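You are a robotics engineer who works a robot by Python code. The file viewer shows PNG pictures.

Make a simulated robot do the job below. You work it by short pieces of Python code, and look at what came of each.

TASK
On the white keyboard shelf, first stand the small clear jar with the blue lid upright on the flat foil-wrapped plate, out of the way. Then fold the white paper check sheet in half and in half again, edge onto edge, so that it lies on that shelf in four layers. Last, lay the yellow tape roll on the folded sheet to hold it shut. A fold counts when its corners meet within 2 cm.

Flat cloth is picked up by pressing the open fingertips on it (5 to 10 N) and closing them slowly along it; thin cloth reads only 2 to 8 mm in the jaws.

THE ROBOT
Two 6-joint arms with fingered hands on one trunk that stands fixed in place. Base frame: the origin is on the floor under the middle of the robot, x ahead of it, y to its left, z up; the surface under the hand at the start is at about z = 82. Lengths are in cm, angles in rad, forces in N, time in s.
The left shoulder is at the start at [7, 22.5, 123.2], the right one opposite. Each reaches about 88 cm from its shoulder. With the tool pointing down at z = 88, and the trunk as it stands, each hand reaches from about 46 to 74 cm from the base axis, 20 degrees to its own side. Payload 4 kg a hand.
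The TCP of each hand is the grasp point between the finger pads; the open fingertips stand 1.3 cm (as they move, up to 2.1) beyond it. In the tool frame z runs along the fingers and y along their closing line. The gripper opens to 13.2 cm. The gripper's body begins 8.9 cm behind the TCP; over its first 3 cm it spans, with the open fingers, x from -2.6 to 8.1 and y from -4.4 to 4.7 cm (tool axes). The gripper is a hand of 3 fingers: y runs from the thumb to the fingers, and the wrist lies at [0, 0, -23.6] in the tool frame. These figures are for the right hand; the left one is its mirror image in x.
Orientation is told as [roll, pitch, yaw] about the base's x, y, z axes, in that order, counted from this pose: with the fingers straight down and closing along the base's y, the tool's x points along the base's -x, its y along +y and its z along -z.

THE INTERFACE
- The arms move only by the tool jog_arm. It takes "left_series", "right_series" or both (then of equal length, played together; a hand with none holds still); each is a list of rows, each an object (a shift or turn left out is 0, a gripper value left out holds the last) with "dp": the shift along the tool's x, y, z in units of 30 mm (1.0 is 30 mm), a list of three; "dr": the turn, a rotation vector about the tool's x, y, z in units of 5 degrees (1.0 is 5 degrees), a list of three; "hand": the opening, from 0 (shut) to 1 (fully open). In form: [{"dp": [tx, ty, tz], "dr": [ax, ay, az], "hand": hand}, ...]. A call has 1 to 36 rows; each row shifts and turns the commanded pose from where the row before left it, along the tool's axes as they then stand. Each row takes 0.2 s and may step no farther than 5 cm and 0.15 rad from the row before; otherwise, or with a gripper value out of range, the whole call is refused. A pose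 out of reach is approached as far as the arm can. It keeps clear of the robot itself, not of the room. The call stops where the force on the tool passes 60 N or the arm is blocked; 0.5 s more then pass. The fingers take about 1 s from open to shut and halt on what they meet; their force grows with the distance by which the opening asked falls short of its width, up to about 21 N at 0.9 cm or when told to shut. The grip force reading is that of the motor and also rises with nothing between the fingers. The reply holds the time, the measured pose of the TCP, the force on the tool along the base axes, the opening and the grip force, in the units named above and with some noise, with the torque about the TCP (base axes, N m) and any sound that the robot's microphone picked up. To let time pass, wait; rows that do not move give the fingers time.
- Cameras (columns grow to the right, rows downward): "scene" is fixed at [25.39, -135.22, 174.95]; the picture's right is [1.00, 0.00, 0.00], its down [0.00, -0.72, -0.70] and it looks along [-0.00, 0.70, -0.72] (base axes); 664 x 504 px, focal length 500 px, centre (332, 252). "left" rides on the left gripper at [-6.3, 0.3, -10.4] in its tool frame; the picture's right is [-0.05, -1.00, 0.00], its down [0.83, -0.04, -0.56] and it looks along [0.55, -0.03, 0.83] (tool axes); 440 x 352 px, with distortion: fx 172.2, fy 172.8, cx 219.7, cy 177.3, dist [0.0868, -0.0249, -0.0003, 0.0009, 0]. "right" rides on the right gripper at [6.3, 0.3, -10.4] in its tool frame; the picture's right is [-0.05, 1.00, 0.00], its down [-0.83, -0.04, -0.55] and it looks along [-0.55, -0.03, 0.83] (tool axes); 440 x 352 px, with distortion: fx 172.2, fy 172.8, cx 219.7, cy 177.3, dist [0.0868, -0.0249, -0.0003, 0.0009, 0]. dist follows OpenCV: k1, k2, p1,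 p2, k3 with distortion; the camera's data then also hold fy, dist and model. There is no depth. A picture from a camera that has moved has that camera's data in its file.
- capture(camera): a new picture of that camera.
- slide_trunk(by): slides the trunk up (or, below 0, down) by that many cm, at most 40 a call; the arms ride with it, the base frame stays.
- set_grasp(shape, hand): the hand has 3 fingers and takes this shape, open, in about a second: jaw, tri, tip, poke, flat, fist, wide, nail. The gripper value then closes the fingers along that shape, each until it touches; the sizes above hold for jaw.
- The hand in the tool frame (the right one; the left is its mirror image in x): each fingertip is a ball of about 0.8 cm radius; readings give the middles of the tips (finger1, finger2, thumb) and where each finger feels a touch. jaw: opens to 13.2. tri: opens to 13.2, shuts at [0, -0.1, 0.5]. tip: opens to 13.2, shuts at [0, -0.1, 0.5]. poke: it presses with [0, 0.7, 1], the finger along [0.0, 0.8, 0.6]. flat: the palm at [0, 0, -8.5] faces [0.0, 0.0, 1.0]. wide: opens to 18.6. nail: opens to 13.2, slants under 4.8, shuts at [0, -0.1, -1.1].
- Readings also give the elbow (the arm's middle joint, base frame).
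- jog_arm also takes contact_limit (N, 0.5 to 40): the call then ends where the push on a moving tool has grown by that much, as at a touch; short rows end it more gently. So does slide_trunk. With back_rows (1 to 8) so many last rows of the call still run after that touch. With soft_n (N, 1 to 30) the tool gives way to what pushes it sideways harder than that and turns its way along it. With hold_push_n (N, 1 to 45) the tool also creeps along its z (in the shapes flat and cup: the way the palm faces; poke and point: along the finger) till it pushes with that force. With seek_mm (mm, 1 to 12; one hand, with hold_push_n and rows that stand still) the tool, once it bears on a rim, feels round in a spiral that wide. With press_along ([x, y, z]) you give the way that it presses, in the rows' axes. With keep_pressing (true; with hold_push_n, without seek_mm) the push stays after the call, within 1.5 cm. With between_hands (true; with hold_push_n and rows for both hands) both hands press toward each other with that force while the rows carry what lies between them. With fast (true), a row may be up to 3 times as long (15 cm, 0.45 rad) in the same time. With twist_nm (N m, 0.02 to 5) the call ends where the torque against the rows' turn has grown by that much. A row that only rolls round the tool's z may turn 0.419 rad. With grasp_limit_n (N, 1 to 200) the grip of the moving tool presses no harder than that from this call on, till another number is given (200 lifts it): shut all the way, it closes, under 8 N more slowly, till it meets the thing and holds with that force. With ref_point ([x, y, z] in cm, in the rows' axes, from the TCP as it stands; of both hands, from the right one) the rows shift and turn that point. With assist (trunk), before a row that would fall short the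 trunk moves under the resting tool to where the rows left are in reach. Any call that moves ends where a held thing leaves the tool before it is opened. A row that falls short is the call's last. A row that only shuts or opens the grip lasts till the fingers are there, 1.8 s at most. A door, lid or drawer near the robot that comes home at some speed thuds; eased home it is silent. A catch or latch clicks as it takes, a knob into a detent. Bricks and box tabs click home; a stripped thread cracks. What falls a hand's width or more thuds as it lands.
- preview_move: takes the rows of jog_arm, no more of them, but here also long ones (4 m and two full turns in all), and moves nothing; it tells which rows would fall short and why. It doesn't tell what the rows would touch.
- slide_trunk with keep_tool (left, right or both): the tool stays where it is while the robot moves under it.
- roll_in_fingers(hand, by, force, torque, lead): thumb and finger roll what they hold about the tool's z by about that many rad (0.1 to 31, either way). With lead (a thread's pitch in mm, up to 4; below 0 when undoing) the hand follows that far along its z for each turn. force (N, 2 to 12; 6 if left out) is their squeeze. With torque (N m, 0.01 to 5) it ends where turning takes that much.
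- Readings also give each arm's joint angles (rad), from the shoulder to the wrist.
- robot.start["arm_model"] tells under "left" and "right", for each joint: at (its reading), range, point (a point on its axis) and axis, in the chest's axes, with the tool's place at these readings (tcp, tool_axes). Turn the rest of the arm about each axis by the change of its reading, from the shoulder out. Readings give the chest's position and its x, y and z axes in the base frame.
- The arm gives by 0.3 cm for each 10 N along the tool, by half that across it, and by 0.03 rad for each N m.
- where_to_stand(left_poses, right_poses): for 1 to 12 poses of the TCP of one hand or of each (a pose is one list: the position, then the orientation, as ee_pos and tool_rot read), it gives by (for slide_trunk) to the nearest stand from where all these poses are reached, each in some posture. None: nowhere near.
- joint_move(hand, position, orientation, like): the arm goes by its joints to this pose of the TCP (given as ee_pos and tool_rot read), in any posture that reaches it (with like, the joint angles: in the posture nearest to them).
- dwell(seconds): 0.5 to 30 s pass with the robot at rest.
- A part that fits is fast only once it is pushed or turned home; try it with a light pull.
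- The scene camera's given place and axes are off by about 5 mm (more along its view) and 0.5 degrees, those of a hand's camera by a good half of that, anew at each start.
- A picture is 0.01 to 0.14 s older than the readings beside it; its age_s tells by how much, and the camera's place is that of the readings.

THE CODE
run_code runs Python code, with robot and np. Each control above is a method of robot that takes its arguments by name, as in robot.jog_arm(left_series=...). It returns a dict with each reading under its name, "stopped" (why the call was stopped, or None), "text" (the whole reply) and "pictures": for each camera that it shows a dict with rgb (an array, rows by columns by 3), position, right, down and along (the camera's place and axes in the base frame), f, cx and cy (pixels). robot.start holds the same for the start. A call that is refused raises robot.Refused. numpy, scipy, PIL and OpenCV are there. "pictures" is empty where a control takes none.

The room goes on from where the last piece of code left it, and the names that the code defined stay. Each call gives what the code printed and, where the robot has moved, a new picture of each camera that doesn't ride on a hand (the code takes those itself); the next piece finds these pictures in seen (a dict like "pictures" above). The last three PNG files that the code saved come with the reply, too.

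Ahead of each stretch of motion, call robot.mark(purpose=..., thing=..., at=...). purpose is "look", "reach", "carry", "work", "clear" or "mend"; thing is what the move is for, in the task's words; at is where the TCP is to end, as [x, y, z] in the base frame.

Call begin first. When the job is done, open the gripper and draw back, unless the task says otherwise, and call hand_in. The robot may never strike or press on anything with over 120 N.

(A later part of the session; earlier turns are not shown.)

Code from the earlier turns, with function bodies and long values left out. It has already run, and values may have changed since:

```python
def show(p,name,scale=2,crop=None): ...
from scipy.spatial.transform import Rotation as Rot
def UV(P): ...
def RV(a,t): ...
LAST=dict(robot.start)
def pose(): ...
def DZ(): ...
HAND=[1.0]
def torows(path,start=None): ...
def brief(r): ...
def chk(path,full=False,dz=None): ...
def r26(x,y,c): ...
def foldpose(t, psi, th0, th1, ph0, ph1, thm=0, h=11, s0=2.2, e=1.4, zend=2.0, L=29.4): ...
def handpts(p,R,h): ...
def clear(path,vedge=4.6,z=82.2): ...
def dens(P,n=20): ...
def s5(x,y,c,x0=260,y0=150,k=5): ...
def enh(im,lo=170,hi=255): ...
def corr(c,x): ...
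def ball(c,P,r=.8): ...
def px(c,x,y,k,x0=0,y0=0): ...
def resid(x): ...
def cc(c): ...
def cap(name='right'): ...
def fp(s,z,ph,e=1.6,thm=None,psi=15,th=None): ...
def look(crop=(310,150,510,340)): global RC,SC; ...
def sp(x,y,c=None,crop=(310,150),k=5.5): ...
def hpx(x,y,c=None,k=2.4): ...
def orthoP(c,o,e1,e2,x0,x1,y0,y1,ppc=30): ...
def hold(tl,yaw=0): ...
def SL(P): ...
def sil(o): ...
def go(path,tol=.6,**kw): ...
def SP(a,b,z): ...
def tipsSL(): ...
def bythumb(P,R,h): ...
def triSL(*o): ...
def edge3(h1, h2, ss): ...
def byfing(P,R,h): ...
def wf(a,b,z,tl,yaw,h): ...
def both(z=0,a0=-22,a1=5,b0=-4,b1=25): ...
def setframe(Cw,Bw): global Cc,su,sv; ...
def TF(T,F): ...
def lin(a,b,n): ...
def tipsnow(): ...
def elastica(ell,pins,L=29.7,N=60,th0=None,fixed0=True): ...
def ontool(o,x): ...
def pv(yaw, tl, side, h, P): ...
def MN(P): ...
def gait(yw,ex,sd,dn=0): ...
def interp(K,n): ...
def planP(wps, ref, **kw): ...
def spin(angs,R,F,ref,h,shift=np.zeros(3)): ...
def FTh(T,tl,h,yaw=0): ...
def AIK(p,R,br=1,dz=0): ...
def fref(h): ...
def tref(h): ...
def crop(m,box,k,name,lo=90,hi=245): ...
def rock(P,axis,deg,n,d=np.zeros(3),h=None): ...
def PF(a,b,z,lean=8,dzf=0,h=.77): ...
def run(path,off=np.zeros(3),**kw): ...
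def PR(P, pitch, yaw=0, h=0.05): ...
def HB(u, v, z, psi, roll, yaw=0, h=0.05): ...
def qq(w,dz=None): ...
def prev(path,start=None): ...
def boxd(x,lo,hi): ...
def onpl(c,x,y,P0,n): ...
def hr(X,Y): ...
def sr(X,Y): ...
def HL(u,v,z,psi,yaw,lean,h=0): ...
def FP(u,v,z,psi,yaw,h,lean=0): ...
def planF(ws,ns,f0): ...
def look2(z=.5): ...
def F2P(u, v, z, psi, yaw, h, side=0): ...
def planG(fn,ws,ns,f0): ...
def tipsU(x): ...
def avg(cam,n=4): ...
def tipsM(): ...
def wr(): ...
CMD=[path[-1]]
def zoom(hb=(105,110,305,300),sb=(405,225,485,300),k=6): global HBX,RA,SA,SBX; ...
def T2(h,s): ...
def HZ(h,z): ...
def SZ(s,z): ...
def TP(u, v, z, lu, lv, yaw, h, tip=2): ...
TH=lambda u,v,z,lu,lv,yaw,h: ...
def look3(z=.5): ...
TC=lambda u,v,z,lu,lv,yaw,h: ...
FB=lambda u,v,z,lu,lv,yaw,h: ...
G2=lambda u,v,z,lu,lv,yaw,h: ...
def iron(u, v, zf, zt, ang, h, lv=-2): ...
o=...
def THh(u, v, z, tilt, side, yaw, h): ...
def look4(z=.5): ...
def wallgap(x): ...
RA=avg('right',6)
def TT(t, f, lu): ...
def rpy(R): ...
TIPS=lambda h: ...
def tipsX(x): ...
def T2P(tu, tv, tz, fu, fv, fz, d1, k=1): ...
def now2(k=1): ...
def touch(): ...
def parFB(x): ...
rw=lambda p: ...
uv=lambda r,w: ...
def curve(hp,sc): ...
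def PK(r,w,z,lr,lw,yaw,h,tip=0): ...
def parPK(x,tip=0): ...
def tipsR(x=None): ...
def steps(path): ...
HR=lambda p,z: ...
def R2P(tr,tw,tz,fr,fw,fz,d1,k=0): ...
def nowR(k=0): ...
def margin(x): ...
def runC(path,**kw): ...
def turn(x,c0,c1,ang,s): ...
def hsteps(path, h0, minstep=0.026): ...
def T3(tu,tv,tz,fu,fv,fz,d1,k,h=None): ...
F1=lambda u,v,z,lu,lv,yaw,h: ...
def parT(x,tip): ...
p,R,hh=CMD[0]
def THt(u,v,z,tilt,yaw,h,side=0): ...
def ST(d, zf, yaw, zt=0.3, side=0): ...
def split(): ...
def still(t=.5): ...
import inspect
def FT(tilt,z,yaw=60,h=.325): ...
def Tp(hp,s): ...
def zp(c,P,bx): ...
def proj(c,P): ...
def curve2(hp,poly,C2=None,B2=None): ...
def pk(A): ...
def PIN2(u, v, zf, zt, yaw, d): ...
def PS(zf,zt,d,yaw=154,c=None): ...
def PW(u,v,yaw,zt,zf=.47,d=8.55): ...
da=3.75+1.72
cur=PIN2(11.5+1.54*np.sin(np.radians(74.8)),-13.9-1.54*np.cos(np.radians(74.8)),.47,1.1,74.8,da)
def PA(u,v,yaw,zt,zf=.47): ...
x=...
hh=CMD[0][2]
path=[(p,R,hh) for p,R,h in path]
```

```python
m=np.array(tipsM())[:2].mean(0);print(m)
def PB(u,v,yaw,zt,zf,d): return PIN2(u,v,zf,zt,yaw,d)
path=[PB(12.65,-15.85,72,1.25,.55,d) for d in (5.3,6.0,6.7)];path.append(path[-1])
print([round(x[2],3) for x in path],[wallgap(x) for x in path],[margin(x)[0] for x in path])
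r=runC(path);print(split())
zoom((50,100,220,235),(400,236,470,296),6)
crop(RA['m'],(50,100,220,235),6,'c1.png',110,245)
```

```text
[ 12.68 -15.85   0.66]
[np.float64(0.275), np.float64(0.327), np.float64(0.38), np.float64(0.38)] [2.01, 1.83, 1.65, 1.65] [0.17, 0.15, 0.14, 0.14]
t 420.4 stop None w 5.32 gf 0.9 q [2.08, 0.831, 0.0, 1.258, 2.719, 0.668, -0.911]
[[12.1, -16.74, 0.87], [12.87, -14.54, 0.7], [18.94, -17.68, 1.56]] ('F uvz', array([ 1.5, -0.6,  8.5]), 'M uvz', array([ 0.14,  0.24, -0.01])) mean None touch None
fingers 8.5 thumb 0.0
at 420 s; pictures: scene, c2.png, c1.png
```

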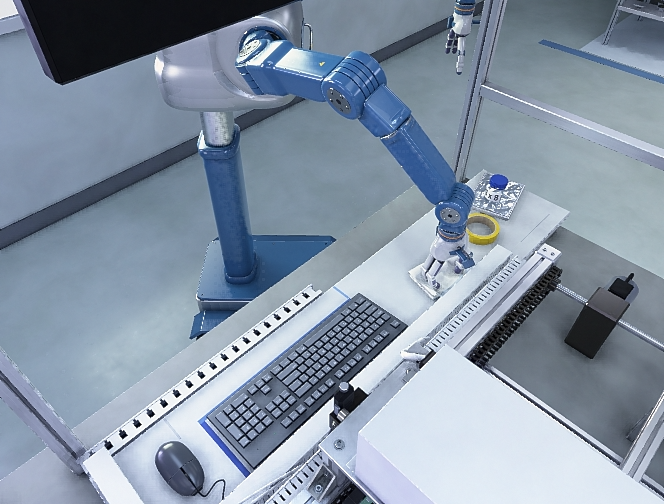

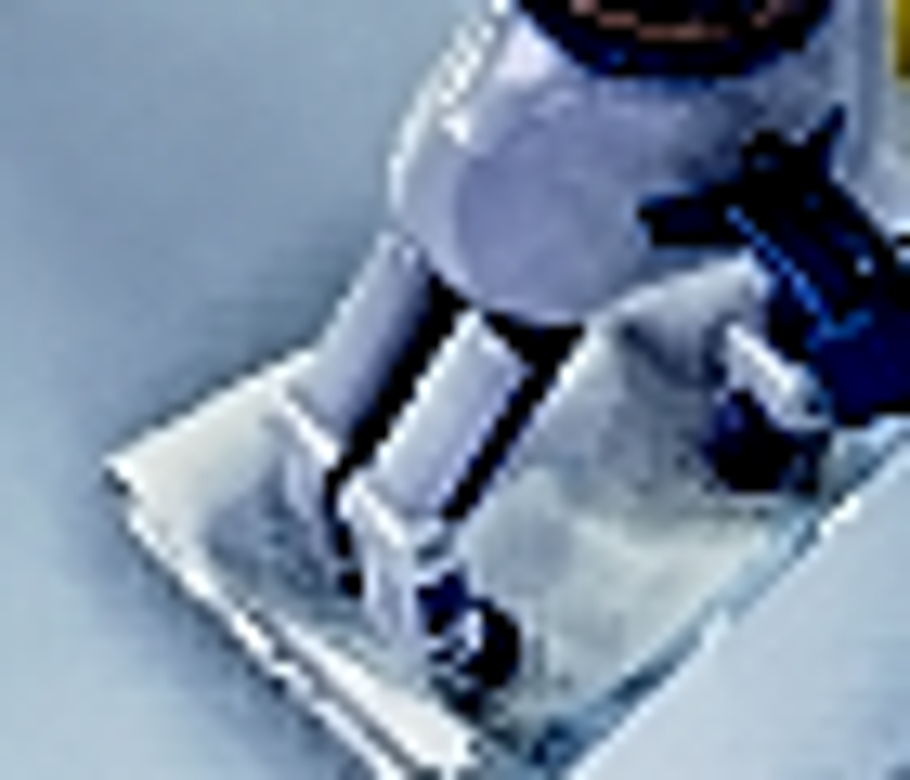

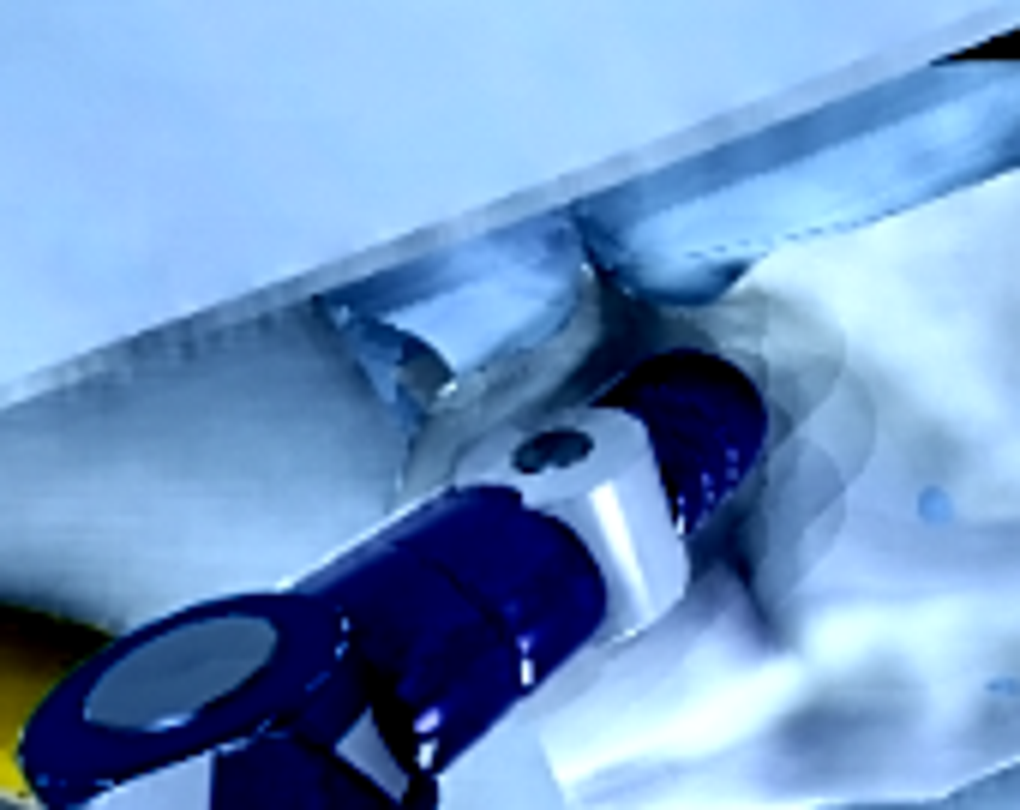

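```python
path=[PB(12.65,-15.95,72,zt,.55,d) for zt,d in ((1.2,7.4),(1.1,8.1),(1.05,8.8))];path+=[path[-1]]*2
print([round(x[2],3) for x in path],[wallgap(x) for x in path],[margin(x)[0] for x in path])
r=runC(path);print(split())
zoom((50,100,220,235),(400,236,470,296),6)
crop(RA['m'],(50,100,220,235),6,'c1.png',110,245)
```

```text
[np.float64(0.432), np.float64(0.485), np.float64(0.537), np.float64(0.537), np.float64(0.537)] [1.36, 1.17, 0.99, 0.99, 0.99] [0.12, 0.11, 0.09, 0.09, 0.09]
t 422.0 stop None w 6.59 gf 0.0 q [2.037, 0.77, 0.0, 1.211, 2.742, 0.71, -0.883]
[[11.84, -16.75, 0.82], [13.01, -14.57, 0.85], [20.22, -18.2, 1.45]] ('F uvz', array([-1. ,  0.8,  6.8]), 'M uvz', array([0.09, 0.23, 0.04])) mean [-1.37, -0.64, 6.93] touch None
fingers 6.3 thumb 0.7
at 422 s; pictures: scene, c2.png, c1.png
```

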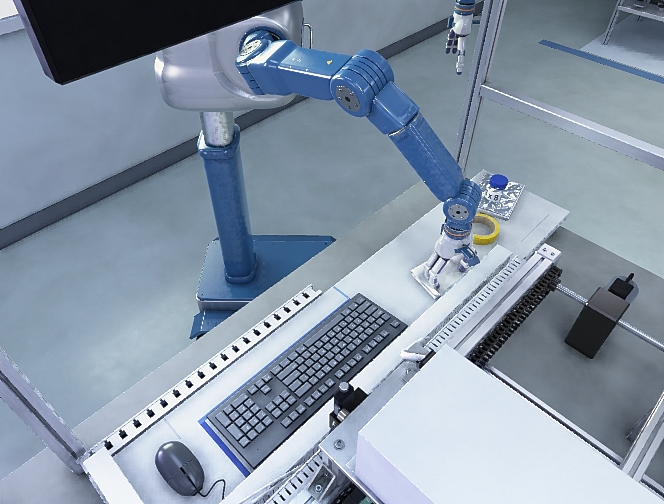

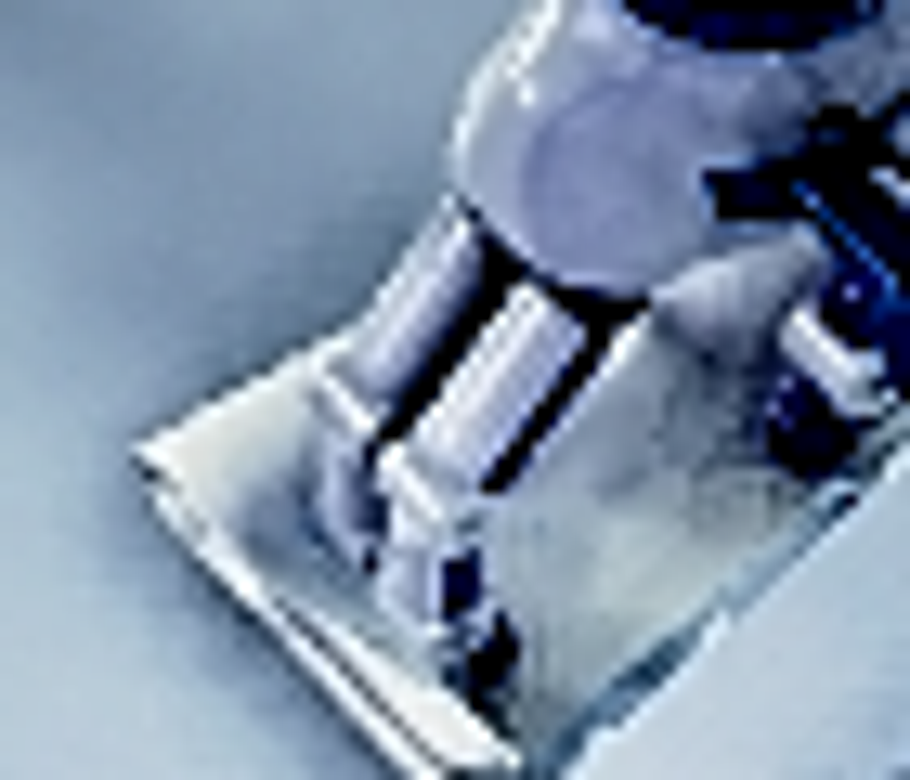

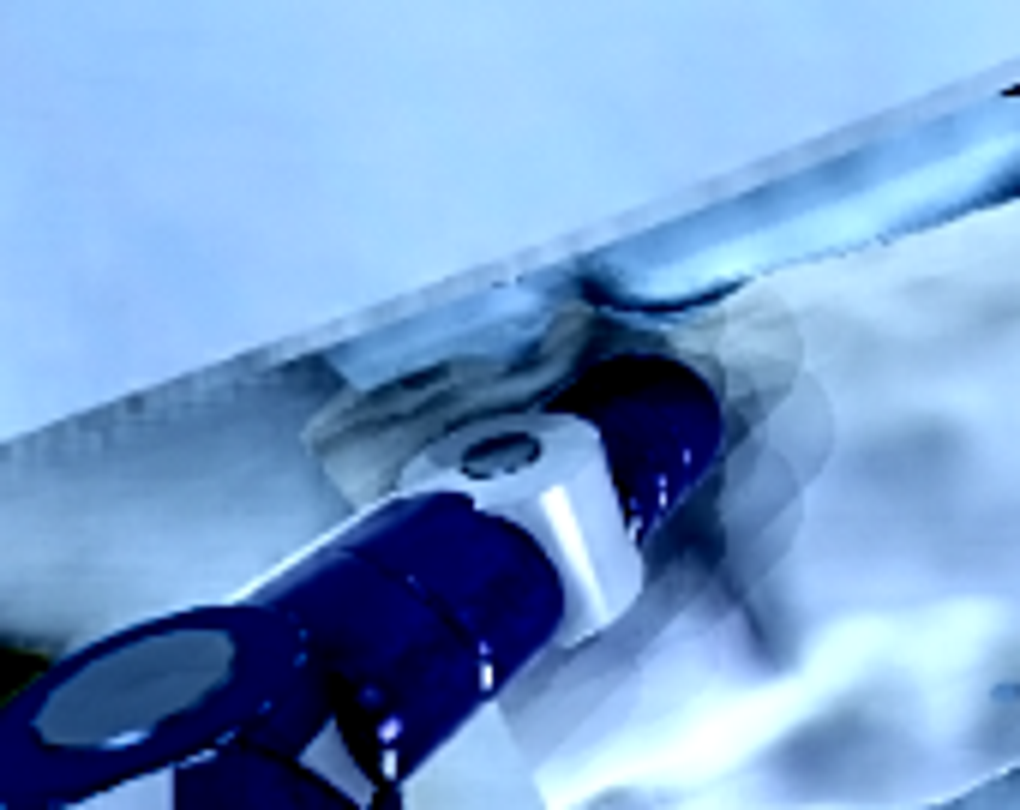

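```python
print(UV(np.array(RA['position']))-[0,0,82.15])
for n,h in [('D',(305,440)),('L4edge',(360,392)),('L4edge2',(480,360)),('L4edge3',(585,310)),('L3 vanish',(325,360)),('L4e4',(750,280))]: print(n,[HZ(h,z).tolist() for z in (.2,1,1.5,2,3)])
print(HZ((325,350),5.0),HZ((900,140),5.0))
```

```text
[ 13.1  -22.82  12.27]
D [[26.1, -19.2], [25.3, -19.4], [24.7, -19.6], [24.2, -19.7], [23.1, -20.0]]
L4edge [[24.8, -19.6], [24.1, -19.8], [23.6, -19.9], [23.1, -20.1], [22.1, -20.3]]
L4edge2 [[23.0, -19.4], [22.3, -19.7], [21.9, -19.8], [21.5, -19.9], [20.7, -20.2]]
L4edge3 [[21.2, -19.6], [20.7, -19.8], [20.3, -20.0], [20.0, -20.1], [19.3, -20.4]]
L3 vanish [[24.9, -20.1], [24.1, -20.3], [23.7, -20.4], [23.2, -20.5], [22.2, -20.7]]
L4e4 [[18.9, -19.3], [18.6, -19.5], [18.3, -19.6], [18.1, -19.8], [17.6, -20.1]]
[ 20.2 -21.3] [ 15.1 -21.2]
at 422 s; pictures: none, as the robot has not moved
```

```python
path=planG(PB,[(11.7,-16.75,72,1.05,.55,8.8)],[6],(12.65,-15.95,72,1.05,.55,8.8));path.append(path[-1])
print([wallgap(x) for x in path],[margin(x)[0] for x in path],wallgap((*pose(),LAST['right_gripper_width']/13.2)))
r=runC(path,contact_limit=8);print(split(),wallgap((*pose(),LAST['right_gripper_width']/13.2)))
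zoom((50,100,220,235),(400,236,470,296),6)
crop(RA['m'],(50,100,220,235),6,'c1.png',110,245)
```

```text
[0.86, 0.73, 0.59, 0.46, 0.33, 0.19, 0.19] [0.09, 0.09, 0.08, 0.08, 0.08, 0.07, 0.07] 1.4
SHORT ['row 2 (row 2: joint 4 at its end (1 is at the shoulder); short by 0.3 cm and 0.0 rad)']
t 422.9 stop None w 7.23 gf 3.0 q [2.033, 0.771, 0.0, 1.204, 2.744, 0.714, -0.888]
[[11.89, -16.94, 0.79], [12.87, -14.74, 0.77], [20.52, -18.49, 1.41]] ('F uvz', array([-1.1,  0.5,  6.8]), 'M uvz', array([0.11, 0.25, 0.05])) mean None touch None
fingers 6.6 thumb 0.2 1.16
at 423 s; pictures: scene, c2.png, c1.png
```

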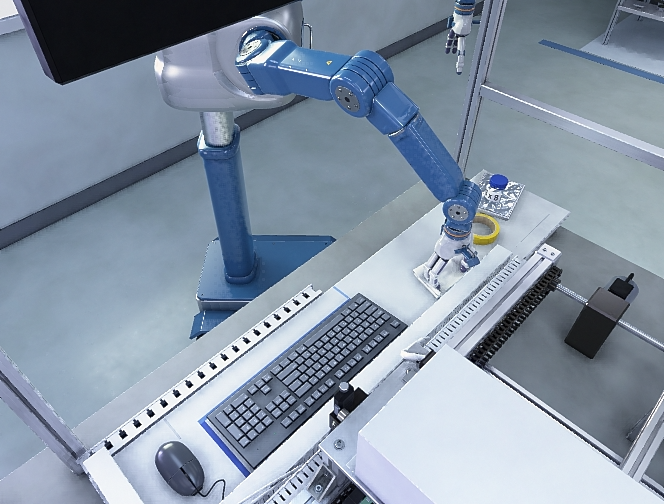

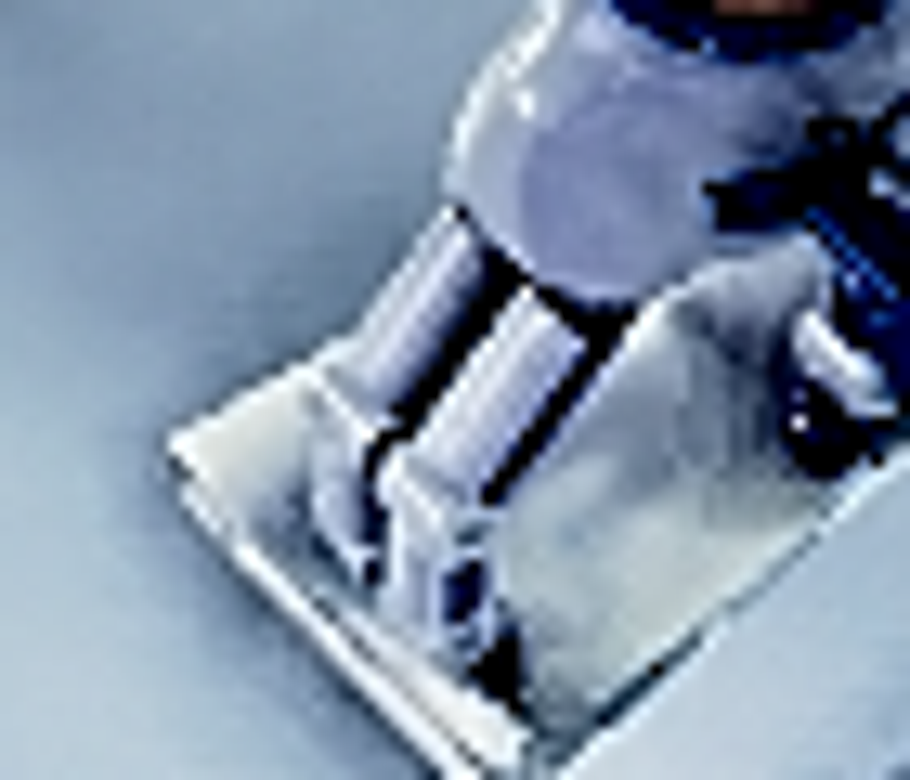

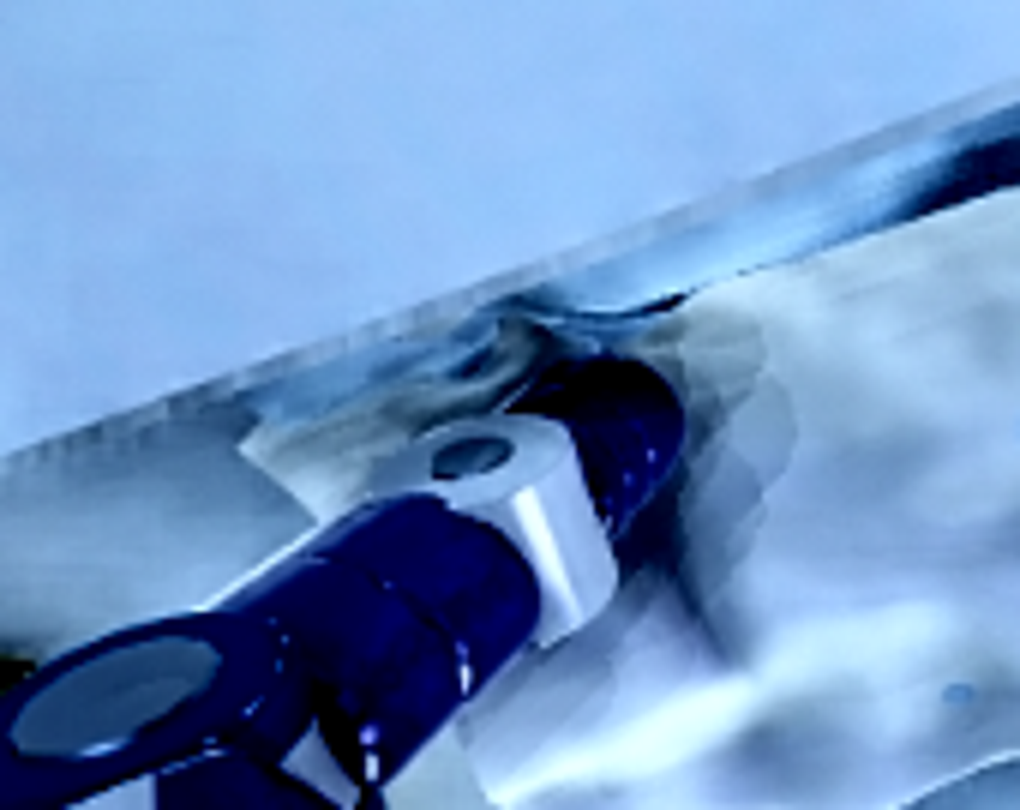

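```python
print(UV(np.array(RA['position']))-[0,0,82.15])
for n,h in [('D',(240,450)),('L4edge2',(400,380)),('L4edge3',(510,320)),('L3 vanish',(235,405)),('L4e4',(690,295))]: print(n,[HZ(h,z).tolist() for z in (.2,1,1.5,2,3)])
print(HZ((325,335),5.2),HZ((900,125),5.2))
print(LAST['text'][-700:])
look4(1.0)
```

```text
[ 12.85 -22.81  12.13]
D [[26.7, -19.4], [25.7, -19.6], [25.2, -19.8], [24.6, -19.9], [23.4, -20.2]]
L4edge2 [[23.8, -19.6], [23.0, -19.8], [22.6, -19.9], [22.1, -20.1], [21.2, -20.3]]
L4edge3 [[21.8, -19.8], [21.2, -20.0], [20.8, -20.1], [20.5, -20.3], [19.7, -20.5]]
L3 vanish [[26.2, -20.0], [25.3, -20.2], [24.7, -20.3], [24.2, -20.4], [23.0, -20.6]]
L4e4 [[19.4, -19.4], [19.0, -19.6], [18.7, -19.7], [18.4, -19.9], [17.9, -20.2]]
[ 19.5 -21.4] [ 14.7 -21.4]
, 0.002, 2.039]
right_force: [-1.1, -0.4, 6.8]
right_moment: [-0.1, 0.25, 0.05]
right_gripper_width: 7.23
right_grasp_force: 3.0
right_shape: jaw
right_fingertips: [[1.2, 4.23, 0.51], [-1.2, 3.99, 0.54], [-0.02, -4.48, 0.36]]
right_joint angles: [2.033, 0.771, 0.0, 1.204, 2.744, 0.714, -0.888]
right_elbow: [28.92, -44.86, 129.2]
right hand out of reach, approached as far as the arm can: row 2 (row 2: joint 4 at its end (1 is at the shoulder); short by 0.3 cm and 0.0 rad)
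right joints allow a turn about the tool's z of: [3.84, -1.92]
trunk travel left (down, up): [-74.9, 9.1]
chest position: [2.22, 0.18, 121.46]
chest axes: [[0.9998, 0.0, -0.018], [0.0, 1.0, -0.0009], [0.018, 0.0009, 0.9998]]
at 423 s; pictures: r1.png, s.png, o1.png
```

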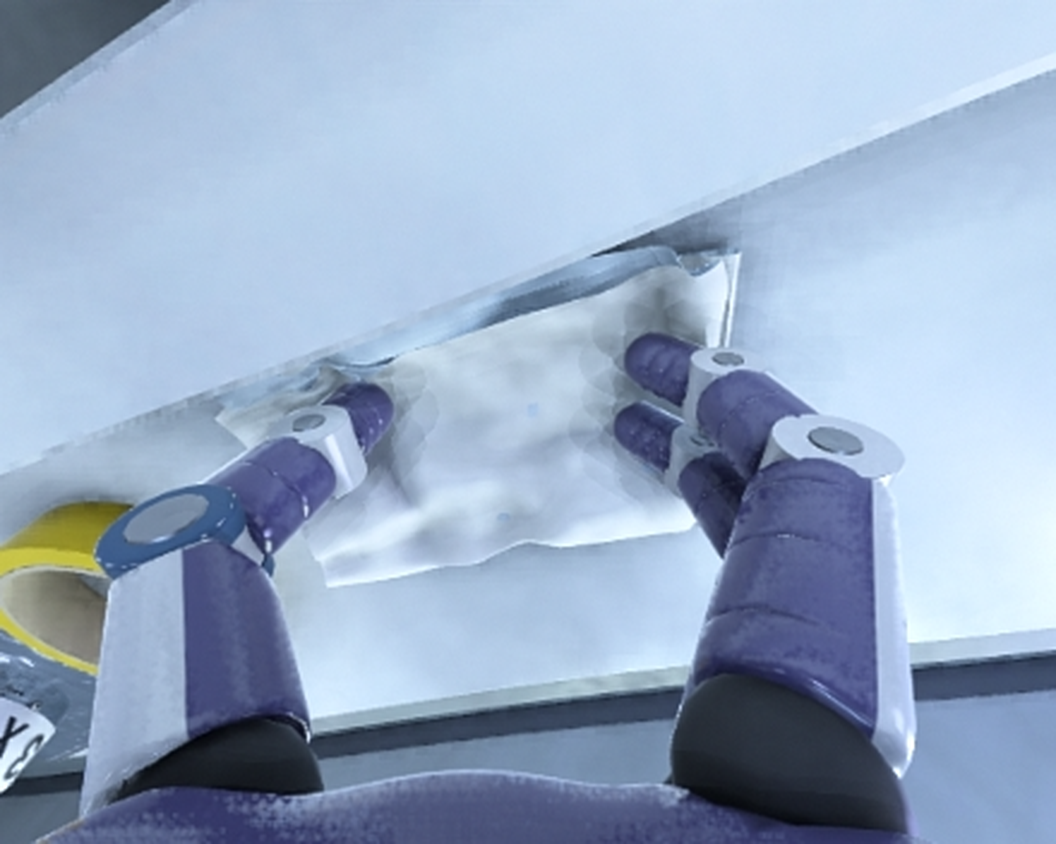

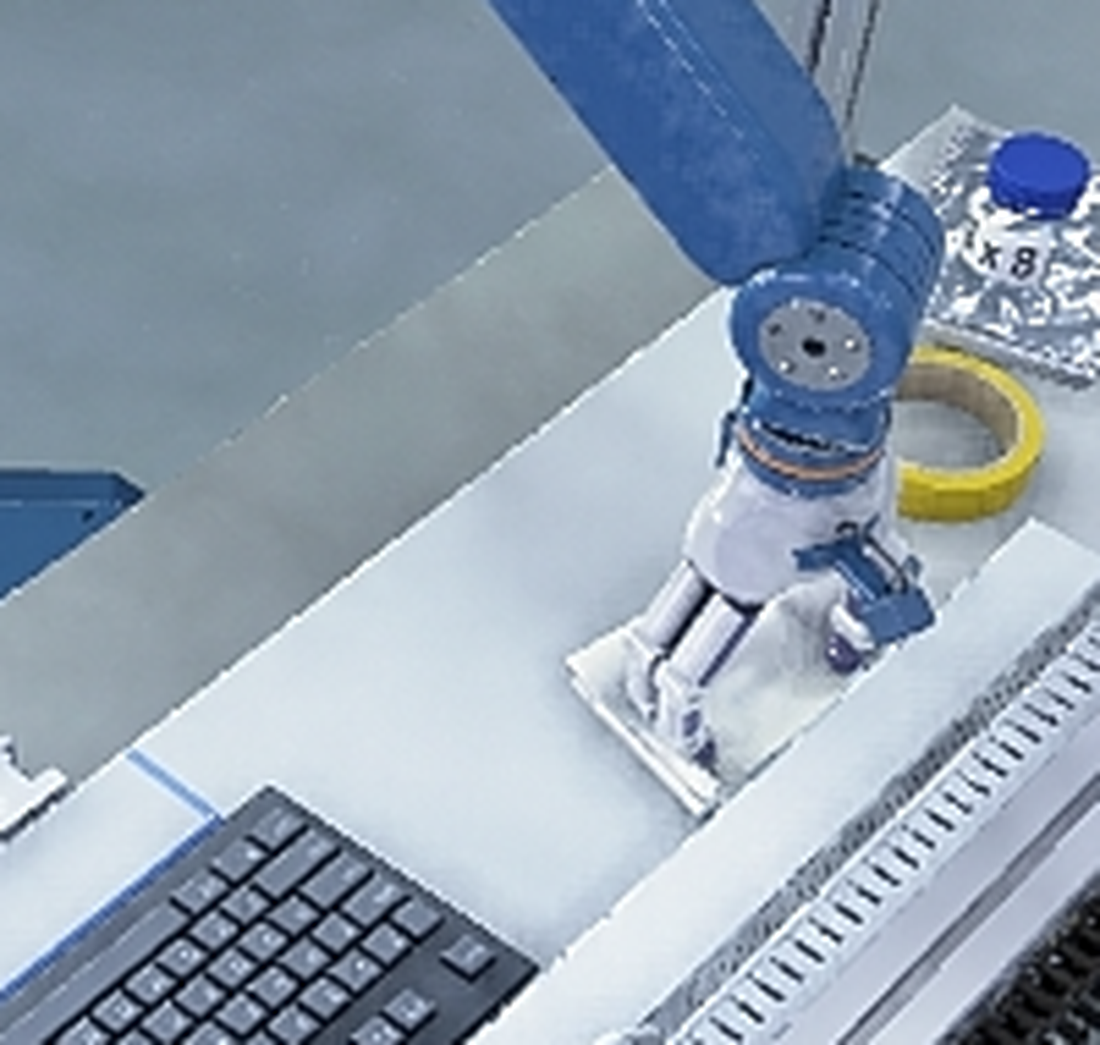

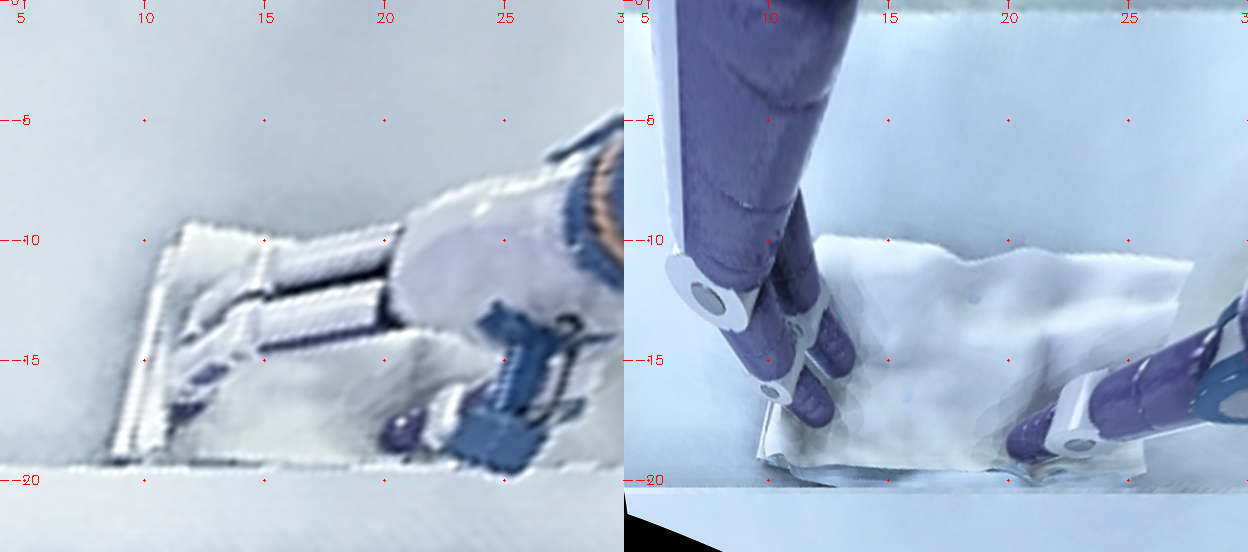

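```python
p,R=pose();CMD[0]=(p-np.array([0,0,.2]),R,HAND[0]);print(np.round(parT(CMD[0],3),2),tipsX(CMD[0]).round(2),DZ())
x=PB(12.3,-16.7,72,1.1,.55,8.8)
for dz in (-6,-3,0,3,6): o=AIK(x[0],x[1],1,DZ()+dz);print(dz,np.round(o[0],2),round(float(o[1]),2))
o=AIK(*pose(),1,DZ());print('now',np.round(o[0],2),o[1])
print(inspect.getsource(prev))
```

```text
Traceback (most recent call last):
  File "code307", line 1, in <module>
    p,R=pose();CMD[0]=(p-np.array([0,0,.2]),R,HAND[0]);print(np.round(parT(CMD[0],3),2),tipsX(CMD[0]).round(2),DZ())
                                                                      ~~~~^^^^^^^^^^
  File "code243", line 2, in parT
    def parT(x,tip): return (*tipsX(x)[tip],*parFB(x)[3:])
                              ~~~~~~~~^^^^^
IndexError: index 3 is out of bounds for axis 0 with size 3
at 423 s; pictures: none, as the robot has not moved
```

```python
print(np.round(parFB(CMD[0]),2),tipsX(CMD[0]).round(2),DZ())
x=PB(12.3,-16.7,72,1.1,.55,8.8)
for dz in (-6,-3,0,3,6): o=AIK(x[0],x[1],1,DZ()+dz);print(dz,np.round(o[0],2),round(float(o[1]),2))
o=AIK(*pose(),1,DZ());print('now',np.round(o[0],2),o[1])
print([(j['range']) for j in robot.start['arm_model']['right']['joints']] if 'joints' in robot.start['arm_model']['right'] else robot.start['arm_model']['right'].keys())
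```

```text
[ 16.25 -17.11   1.33  -2.9    1.07  71.83   0.54] [[ 11.77 -16.93   0.58]
 [ 12.53 -14.61   0.57]
 [ 20.51 -18.51   1.15]] -1.6700000000000017
-6 [ 2.18  0.8   1.22  2.64  0.84 -0.83] 0.22
-3 [ 2.09  0.78  1.19  2.71  0.78 -0.88] 0.15
0 [ 2.    0.75  1.14  2.8   0.74 -0.93] 0.06
3 [ 1.89  0.73  1.09  2.9   0.7  -0.99] -0.04
6 [ 1.79  0.7   1.02  3.02  0.68 -1.06] -0.15
now [ 2.04  0.78  1.21  2.73  0.71 -0.88] 0.1291000583507329
dict_keys(['at', 'range', 'point', 'axis', 'slides', 'tcp', 'tool_axes'])
at 423 s; pictures: none, as the robot has not moved
```

```python
def PL(u,v,yaw,zt,zf,d,side):
    y=np.hypot(d,zt-zf);h=(y-1.72)/13.2;t=np.degrees(np.arctan2(zt-zf-.1,d));a=np.radians(yaw)
    l=t*np.array([-np.sin(a),np.cos(a)])+side*np.array([np.cos(a),np.sin(a)])
    return TP(u,v,zf,l[0],l[1],yaw,h,3)
f0=(12.15,-15.77,71.83,1.15,.575,8.8,0)
hh=HAND[0]
path=planG(PL,[(11.9,-15.9,67.5,1.15,.53,8.8,3)],[6],f0);path=[(p,R,hh) for p,R,h in path];path.append(path[-1])
print([wallgap(x) for x in path],[margin(x)[0] for x in path],tipsX(path[-1]).round(2))
prev(path,CMD[0][:2])
```

```text
[1.06, 0.96, 0.86, 0.74, 0.62, 0.49, 0.49] [0.13, 0.15, 0.17, 0.19, 0.21, 0.23, 0.23] [[ 11.44 -17.03   0.59]
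 [ 12.37 -14.78   0.47]
 [ 20.03 -19.25   1.15]]
every row is in reach
at 423 s; pictures: scene
```

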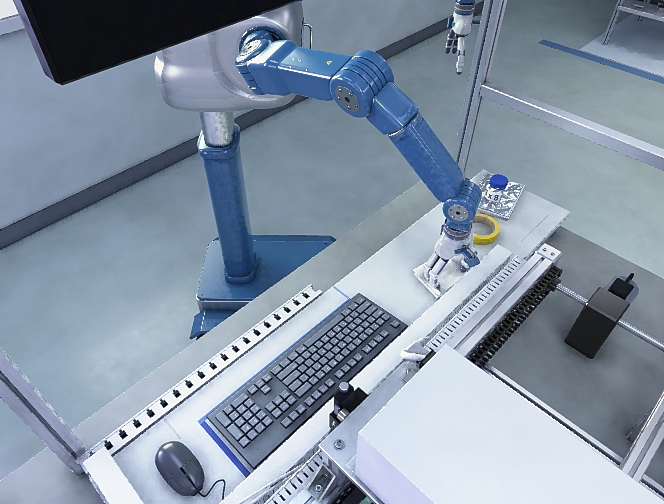

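```python
r=runC(path,contact_limit=9);print(split(),wallgap((*pose(),LAST['right_gripper_width']/13.2)))
zoom((50,100,220,235),(400,236,470,296),6)
crop(RA['m'],(50,100,220,235),6,'c1.png',110,245);look();print(UV(np.array(RA['position']))-[0,0,82.15])
```

```text
t 424.5 stop None w 6.5 gf 0.4 q [2.061, 0.784, 0.0, 1.253, 2.644, 0.653, -0.74]
[[12.11, -17.17, 0.95], [12.92, -14.92, 0.84], [20.02, -18.97, 1.49]] ('F uvz', array([0.6, 2.9, 8.5]), 'M uvz', array([0.24, 0.2 , 0.02])) mean None touch None
fingers 8.0 thumb 0.5 0.79
[ 12.36 -22.31  12.43]
at 425 s; pictures: scene, c1.png, r1.png, s.png
```

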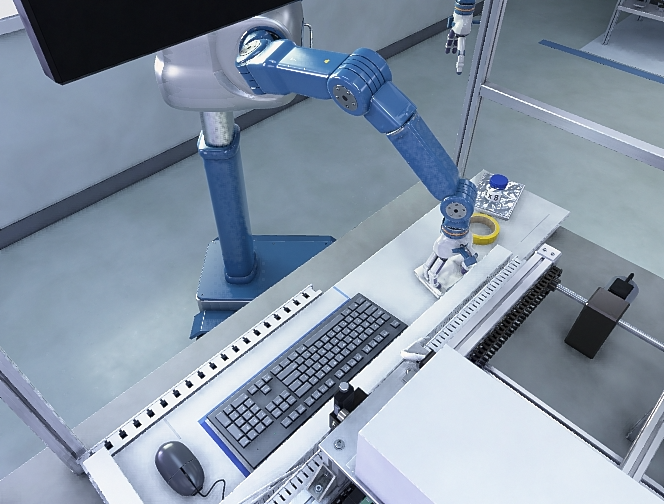

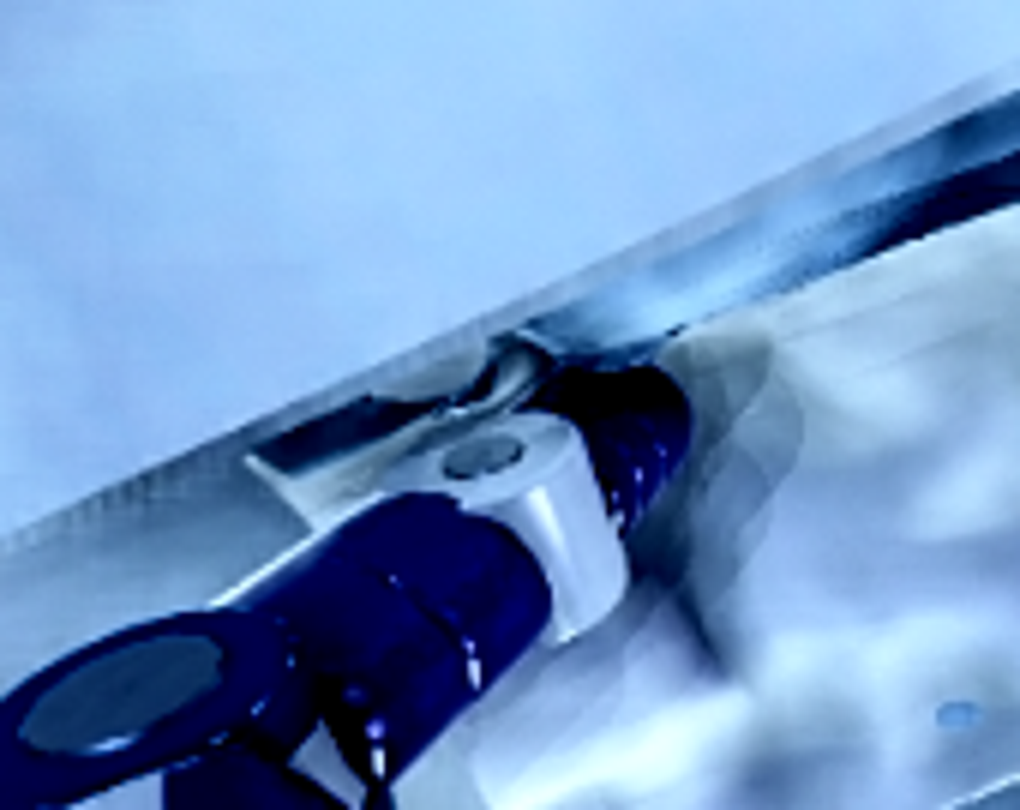

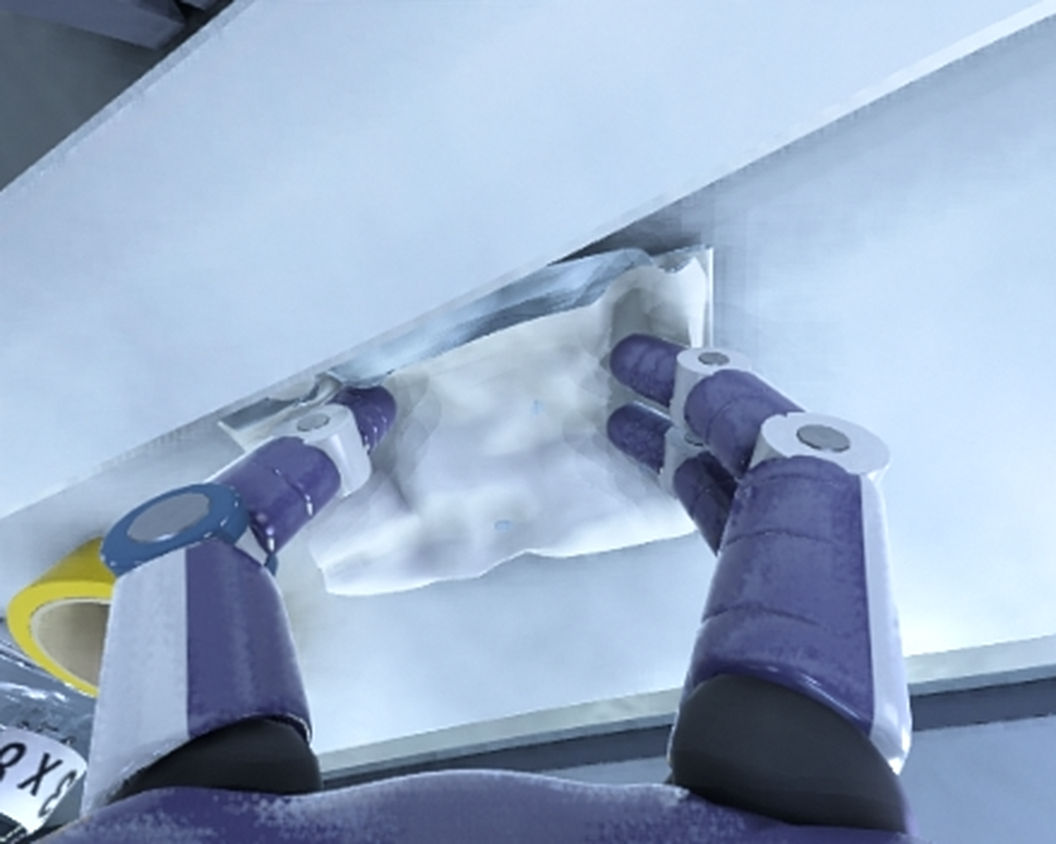

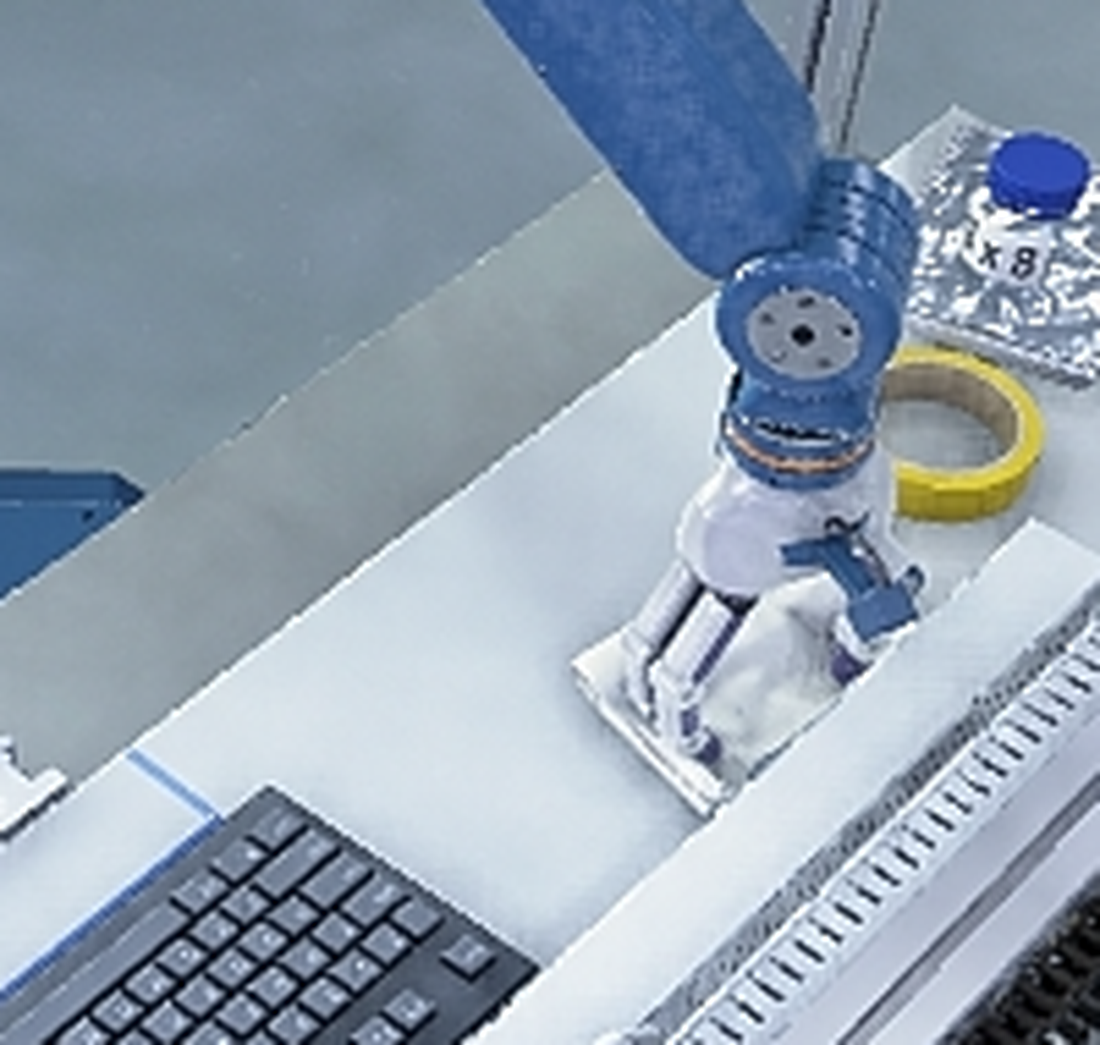

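```python
f0=(11.9,-15.9,67.5,1.15,.53,8.8,3)
path=planG(PL,[(11.9,-15.85,67.8,.35,.55,8.8,2),(12.5,-13.5,70,.35,.55,8.8,0),(13.5,-9.5,76,.35,.55,8.8,0)],[4,4,6],f0);path=[(p,R,hh) for p,R,h in path];path+=[path[-1]]*2
print([wallgap(x) for x in path][:6],min(margin(x)[0] for x in path))
robot.mark(purpose='work',thing='white paper check sheet (clamp the squared layers, draw it off the duct)',at=list(path[-1][0]))
r=runC(path);print(split())
zoom((50,90,240,250),(392,228,462,288),5)
crop(RA['m'],(50,90,240,250),5,'c1.png',100,240);show(RA,'r1.png',2.4);print(UV(np.array(RA['position']))-[0,0,82.15])
```

```text
[0.47, 0.45, 0.43, 0.44, 0.72, 1.38] 0.17
t 427.9 stop None w 6.33 gf 0.4 q [2.15, 0.752, 0.0, 1.489, 2.445, 0.637, -0.616]
[[14.04, -11.11, 0.89], [14.59, -8.76, 0.85], [22.13, -11.8, 0.84]] ('F uvz', array([-1.4, -0.8, 11.7]), 'M uvz', array([-0.05, -0.28, -0.03])) mean [1.29, -1.81, 10.93] touch None
fingers 2.5 thumb 8.4
[ 15.64 -16.86  12.04]
at 428 s; pictures: scene, c2.png, c1.png, r1.png
```

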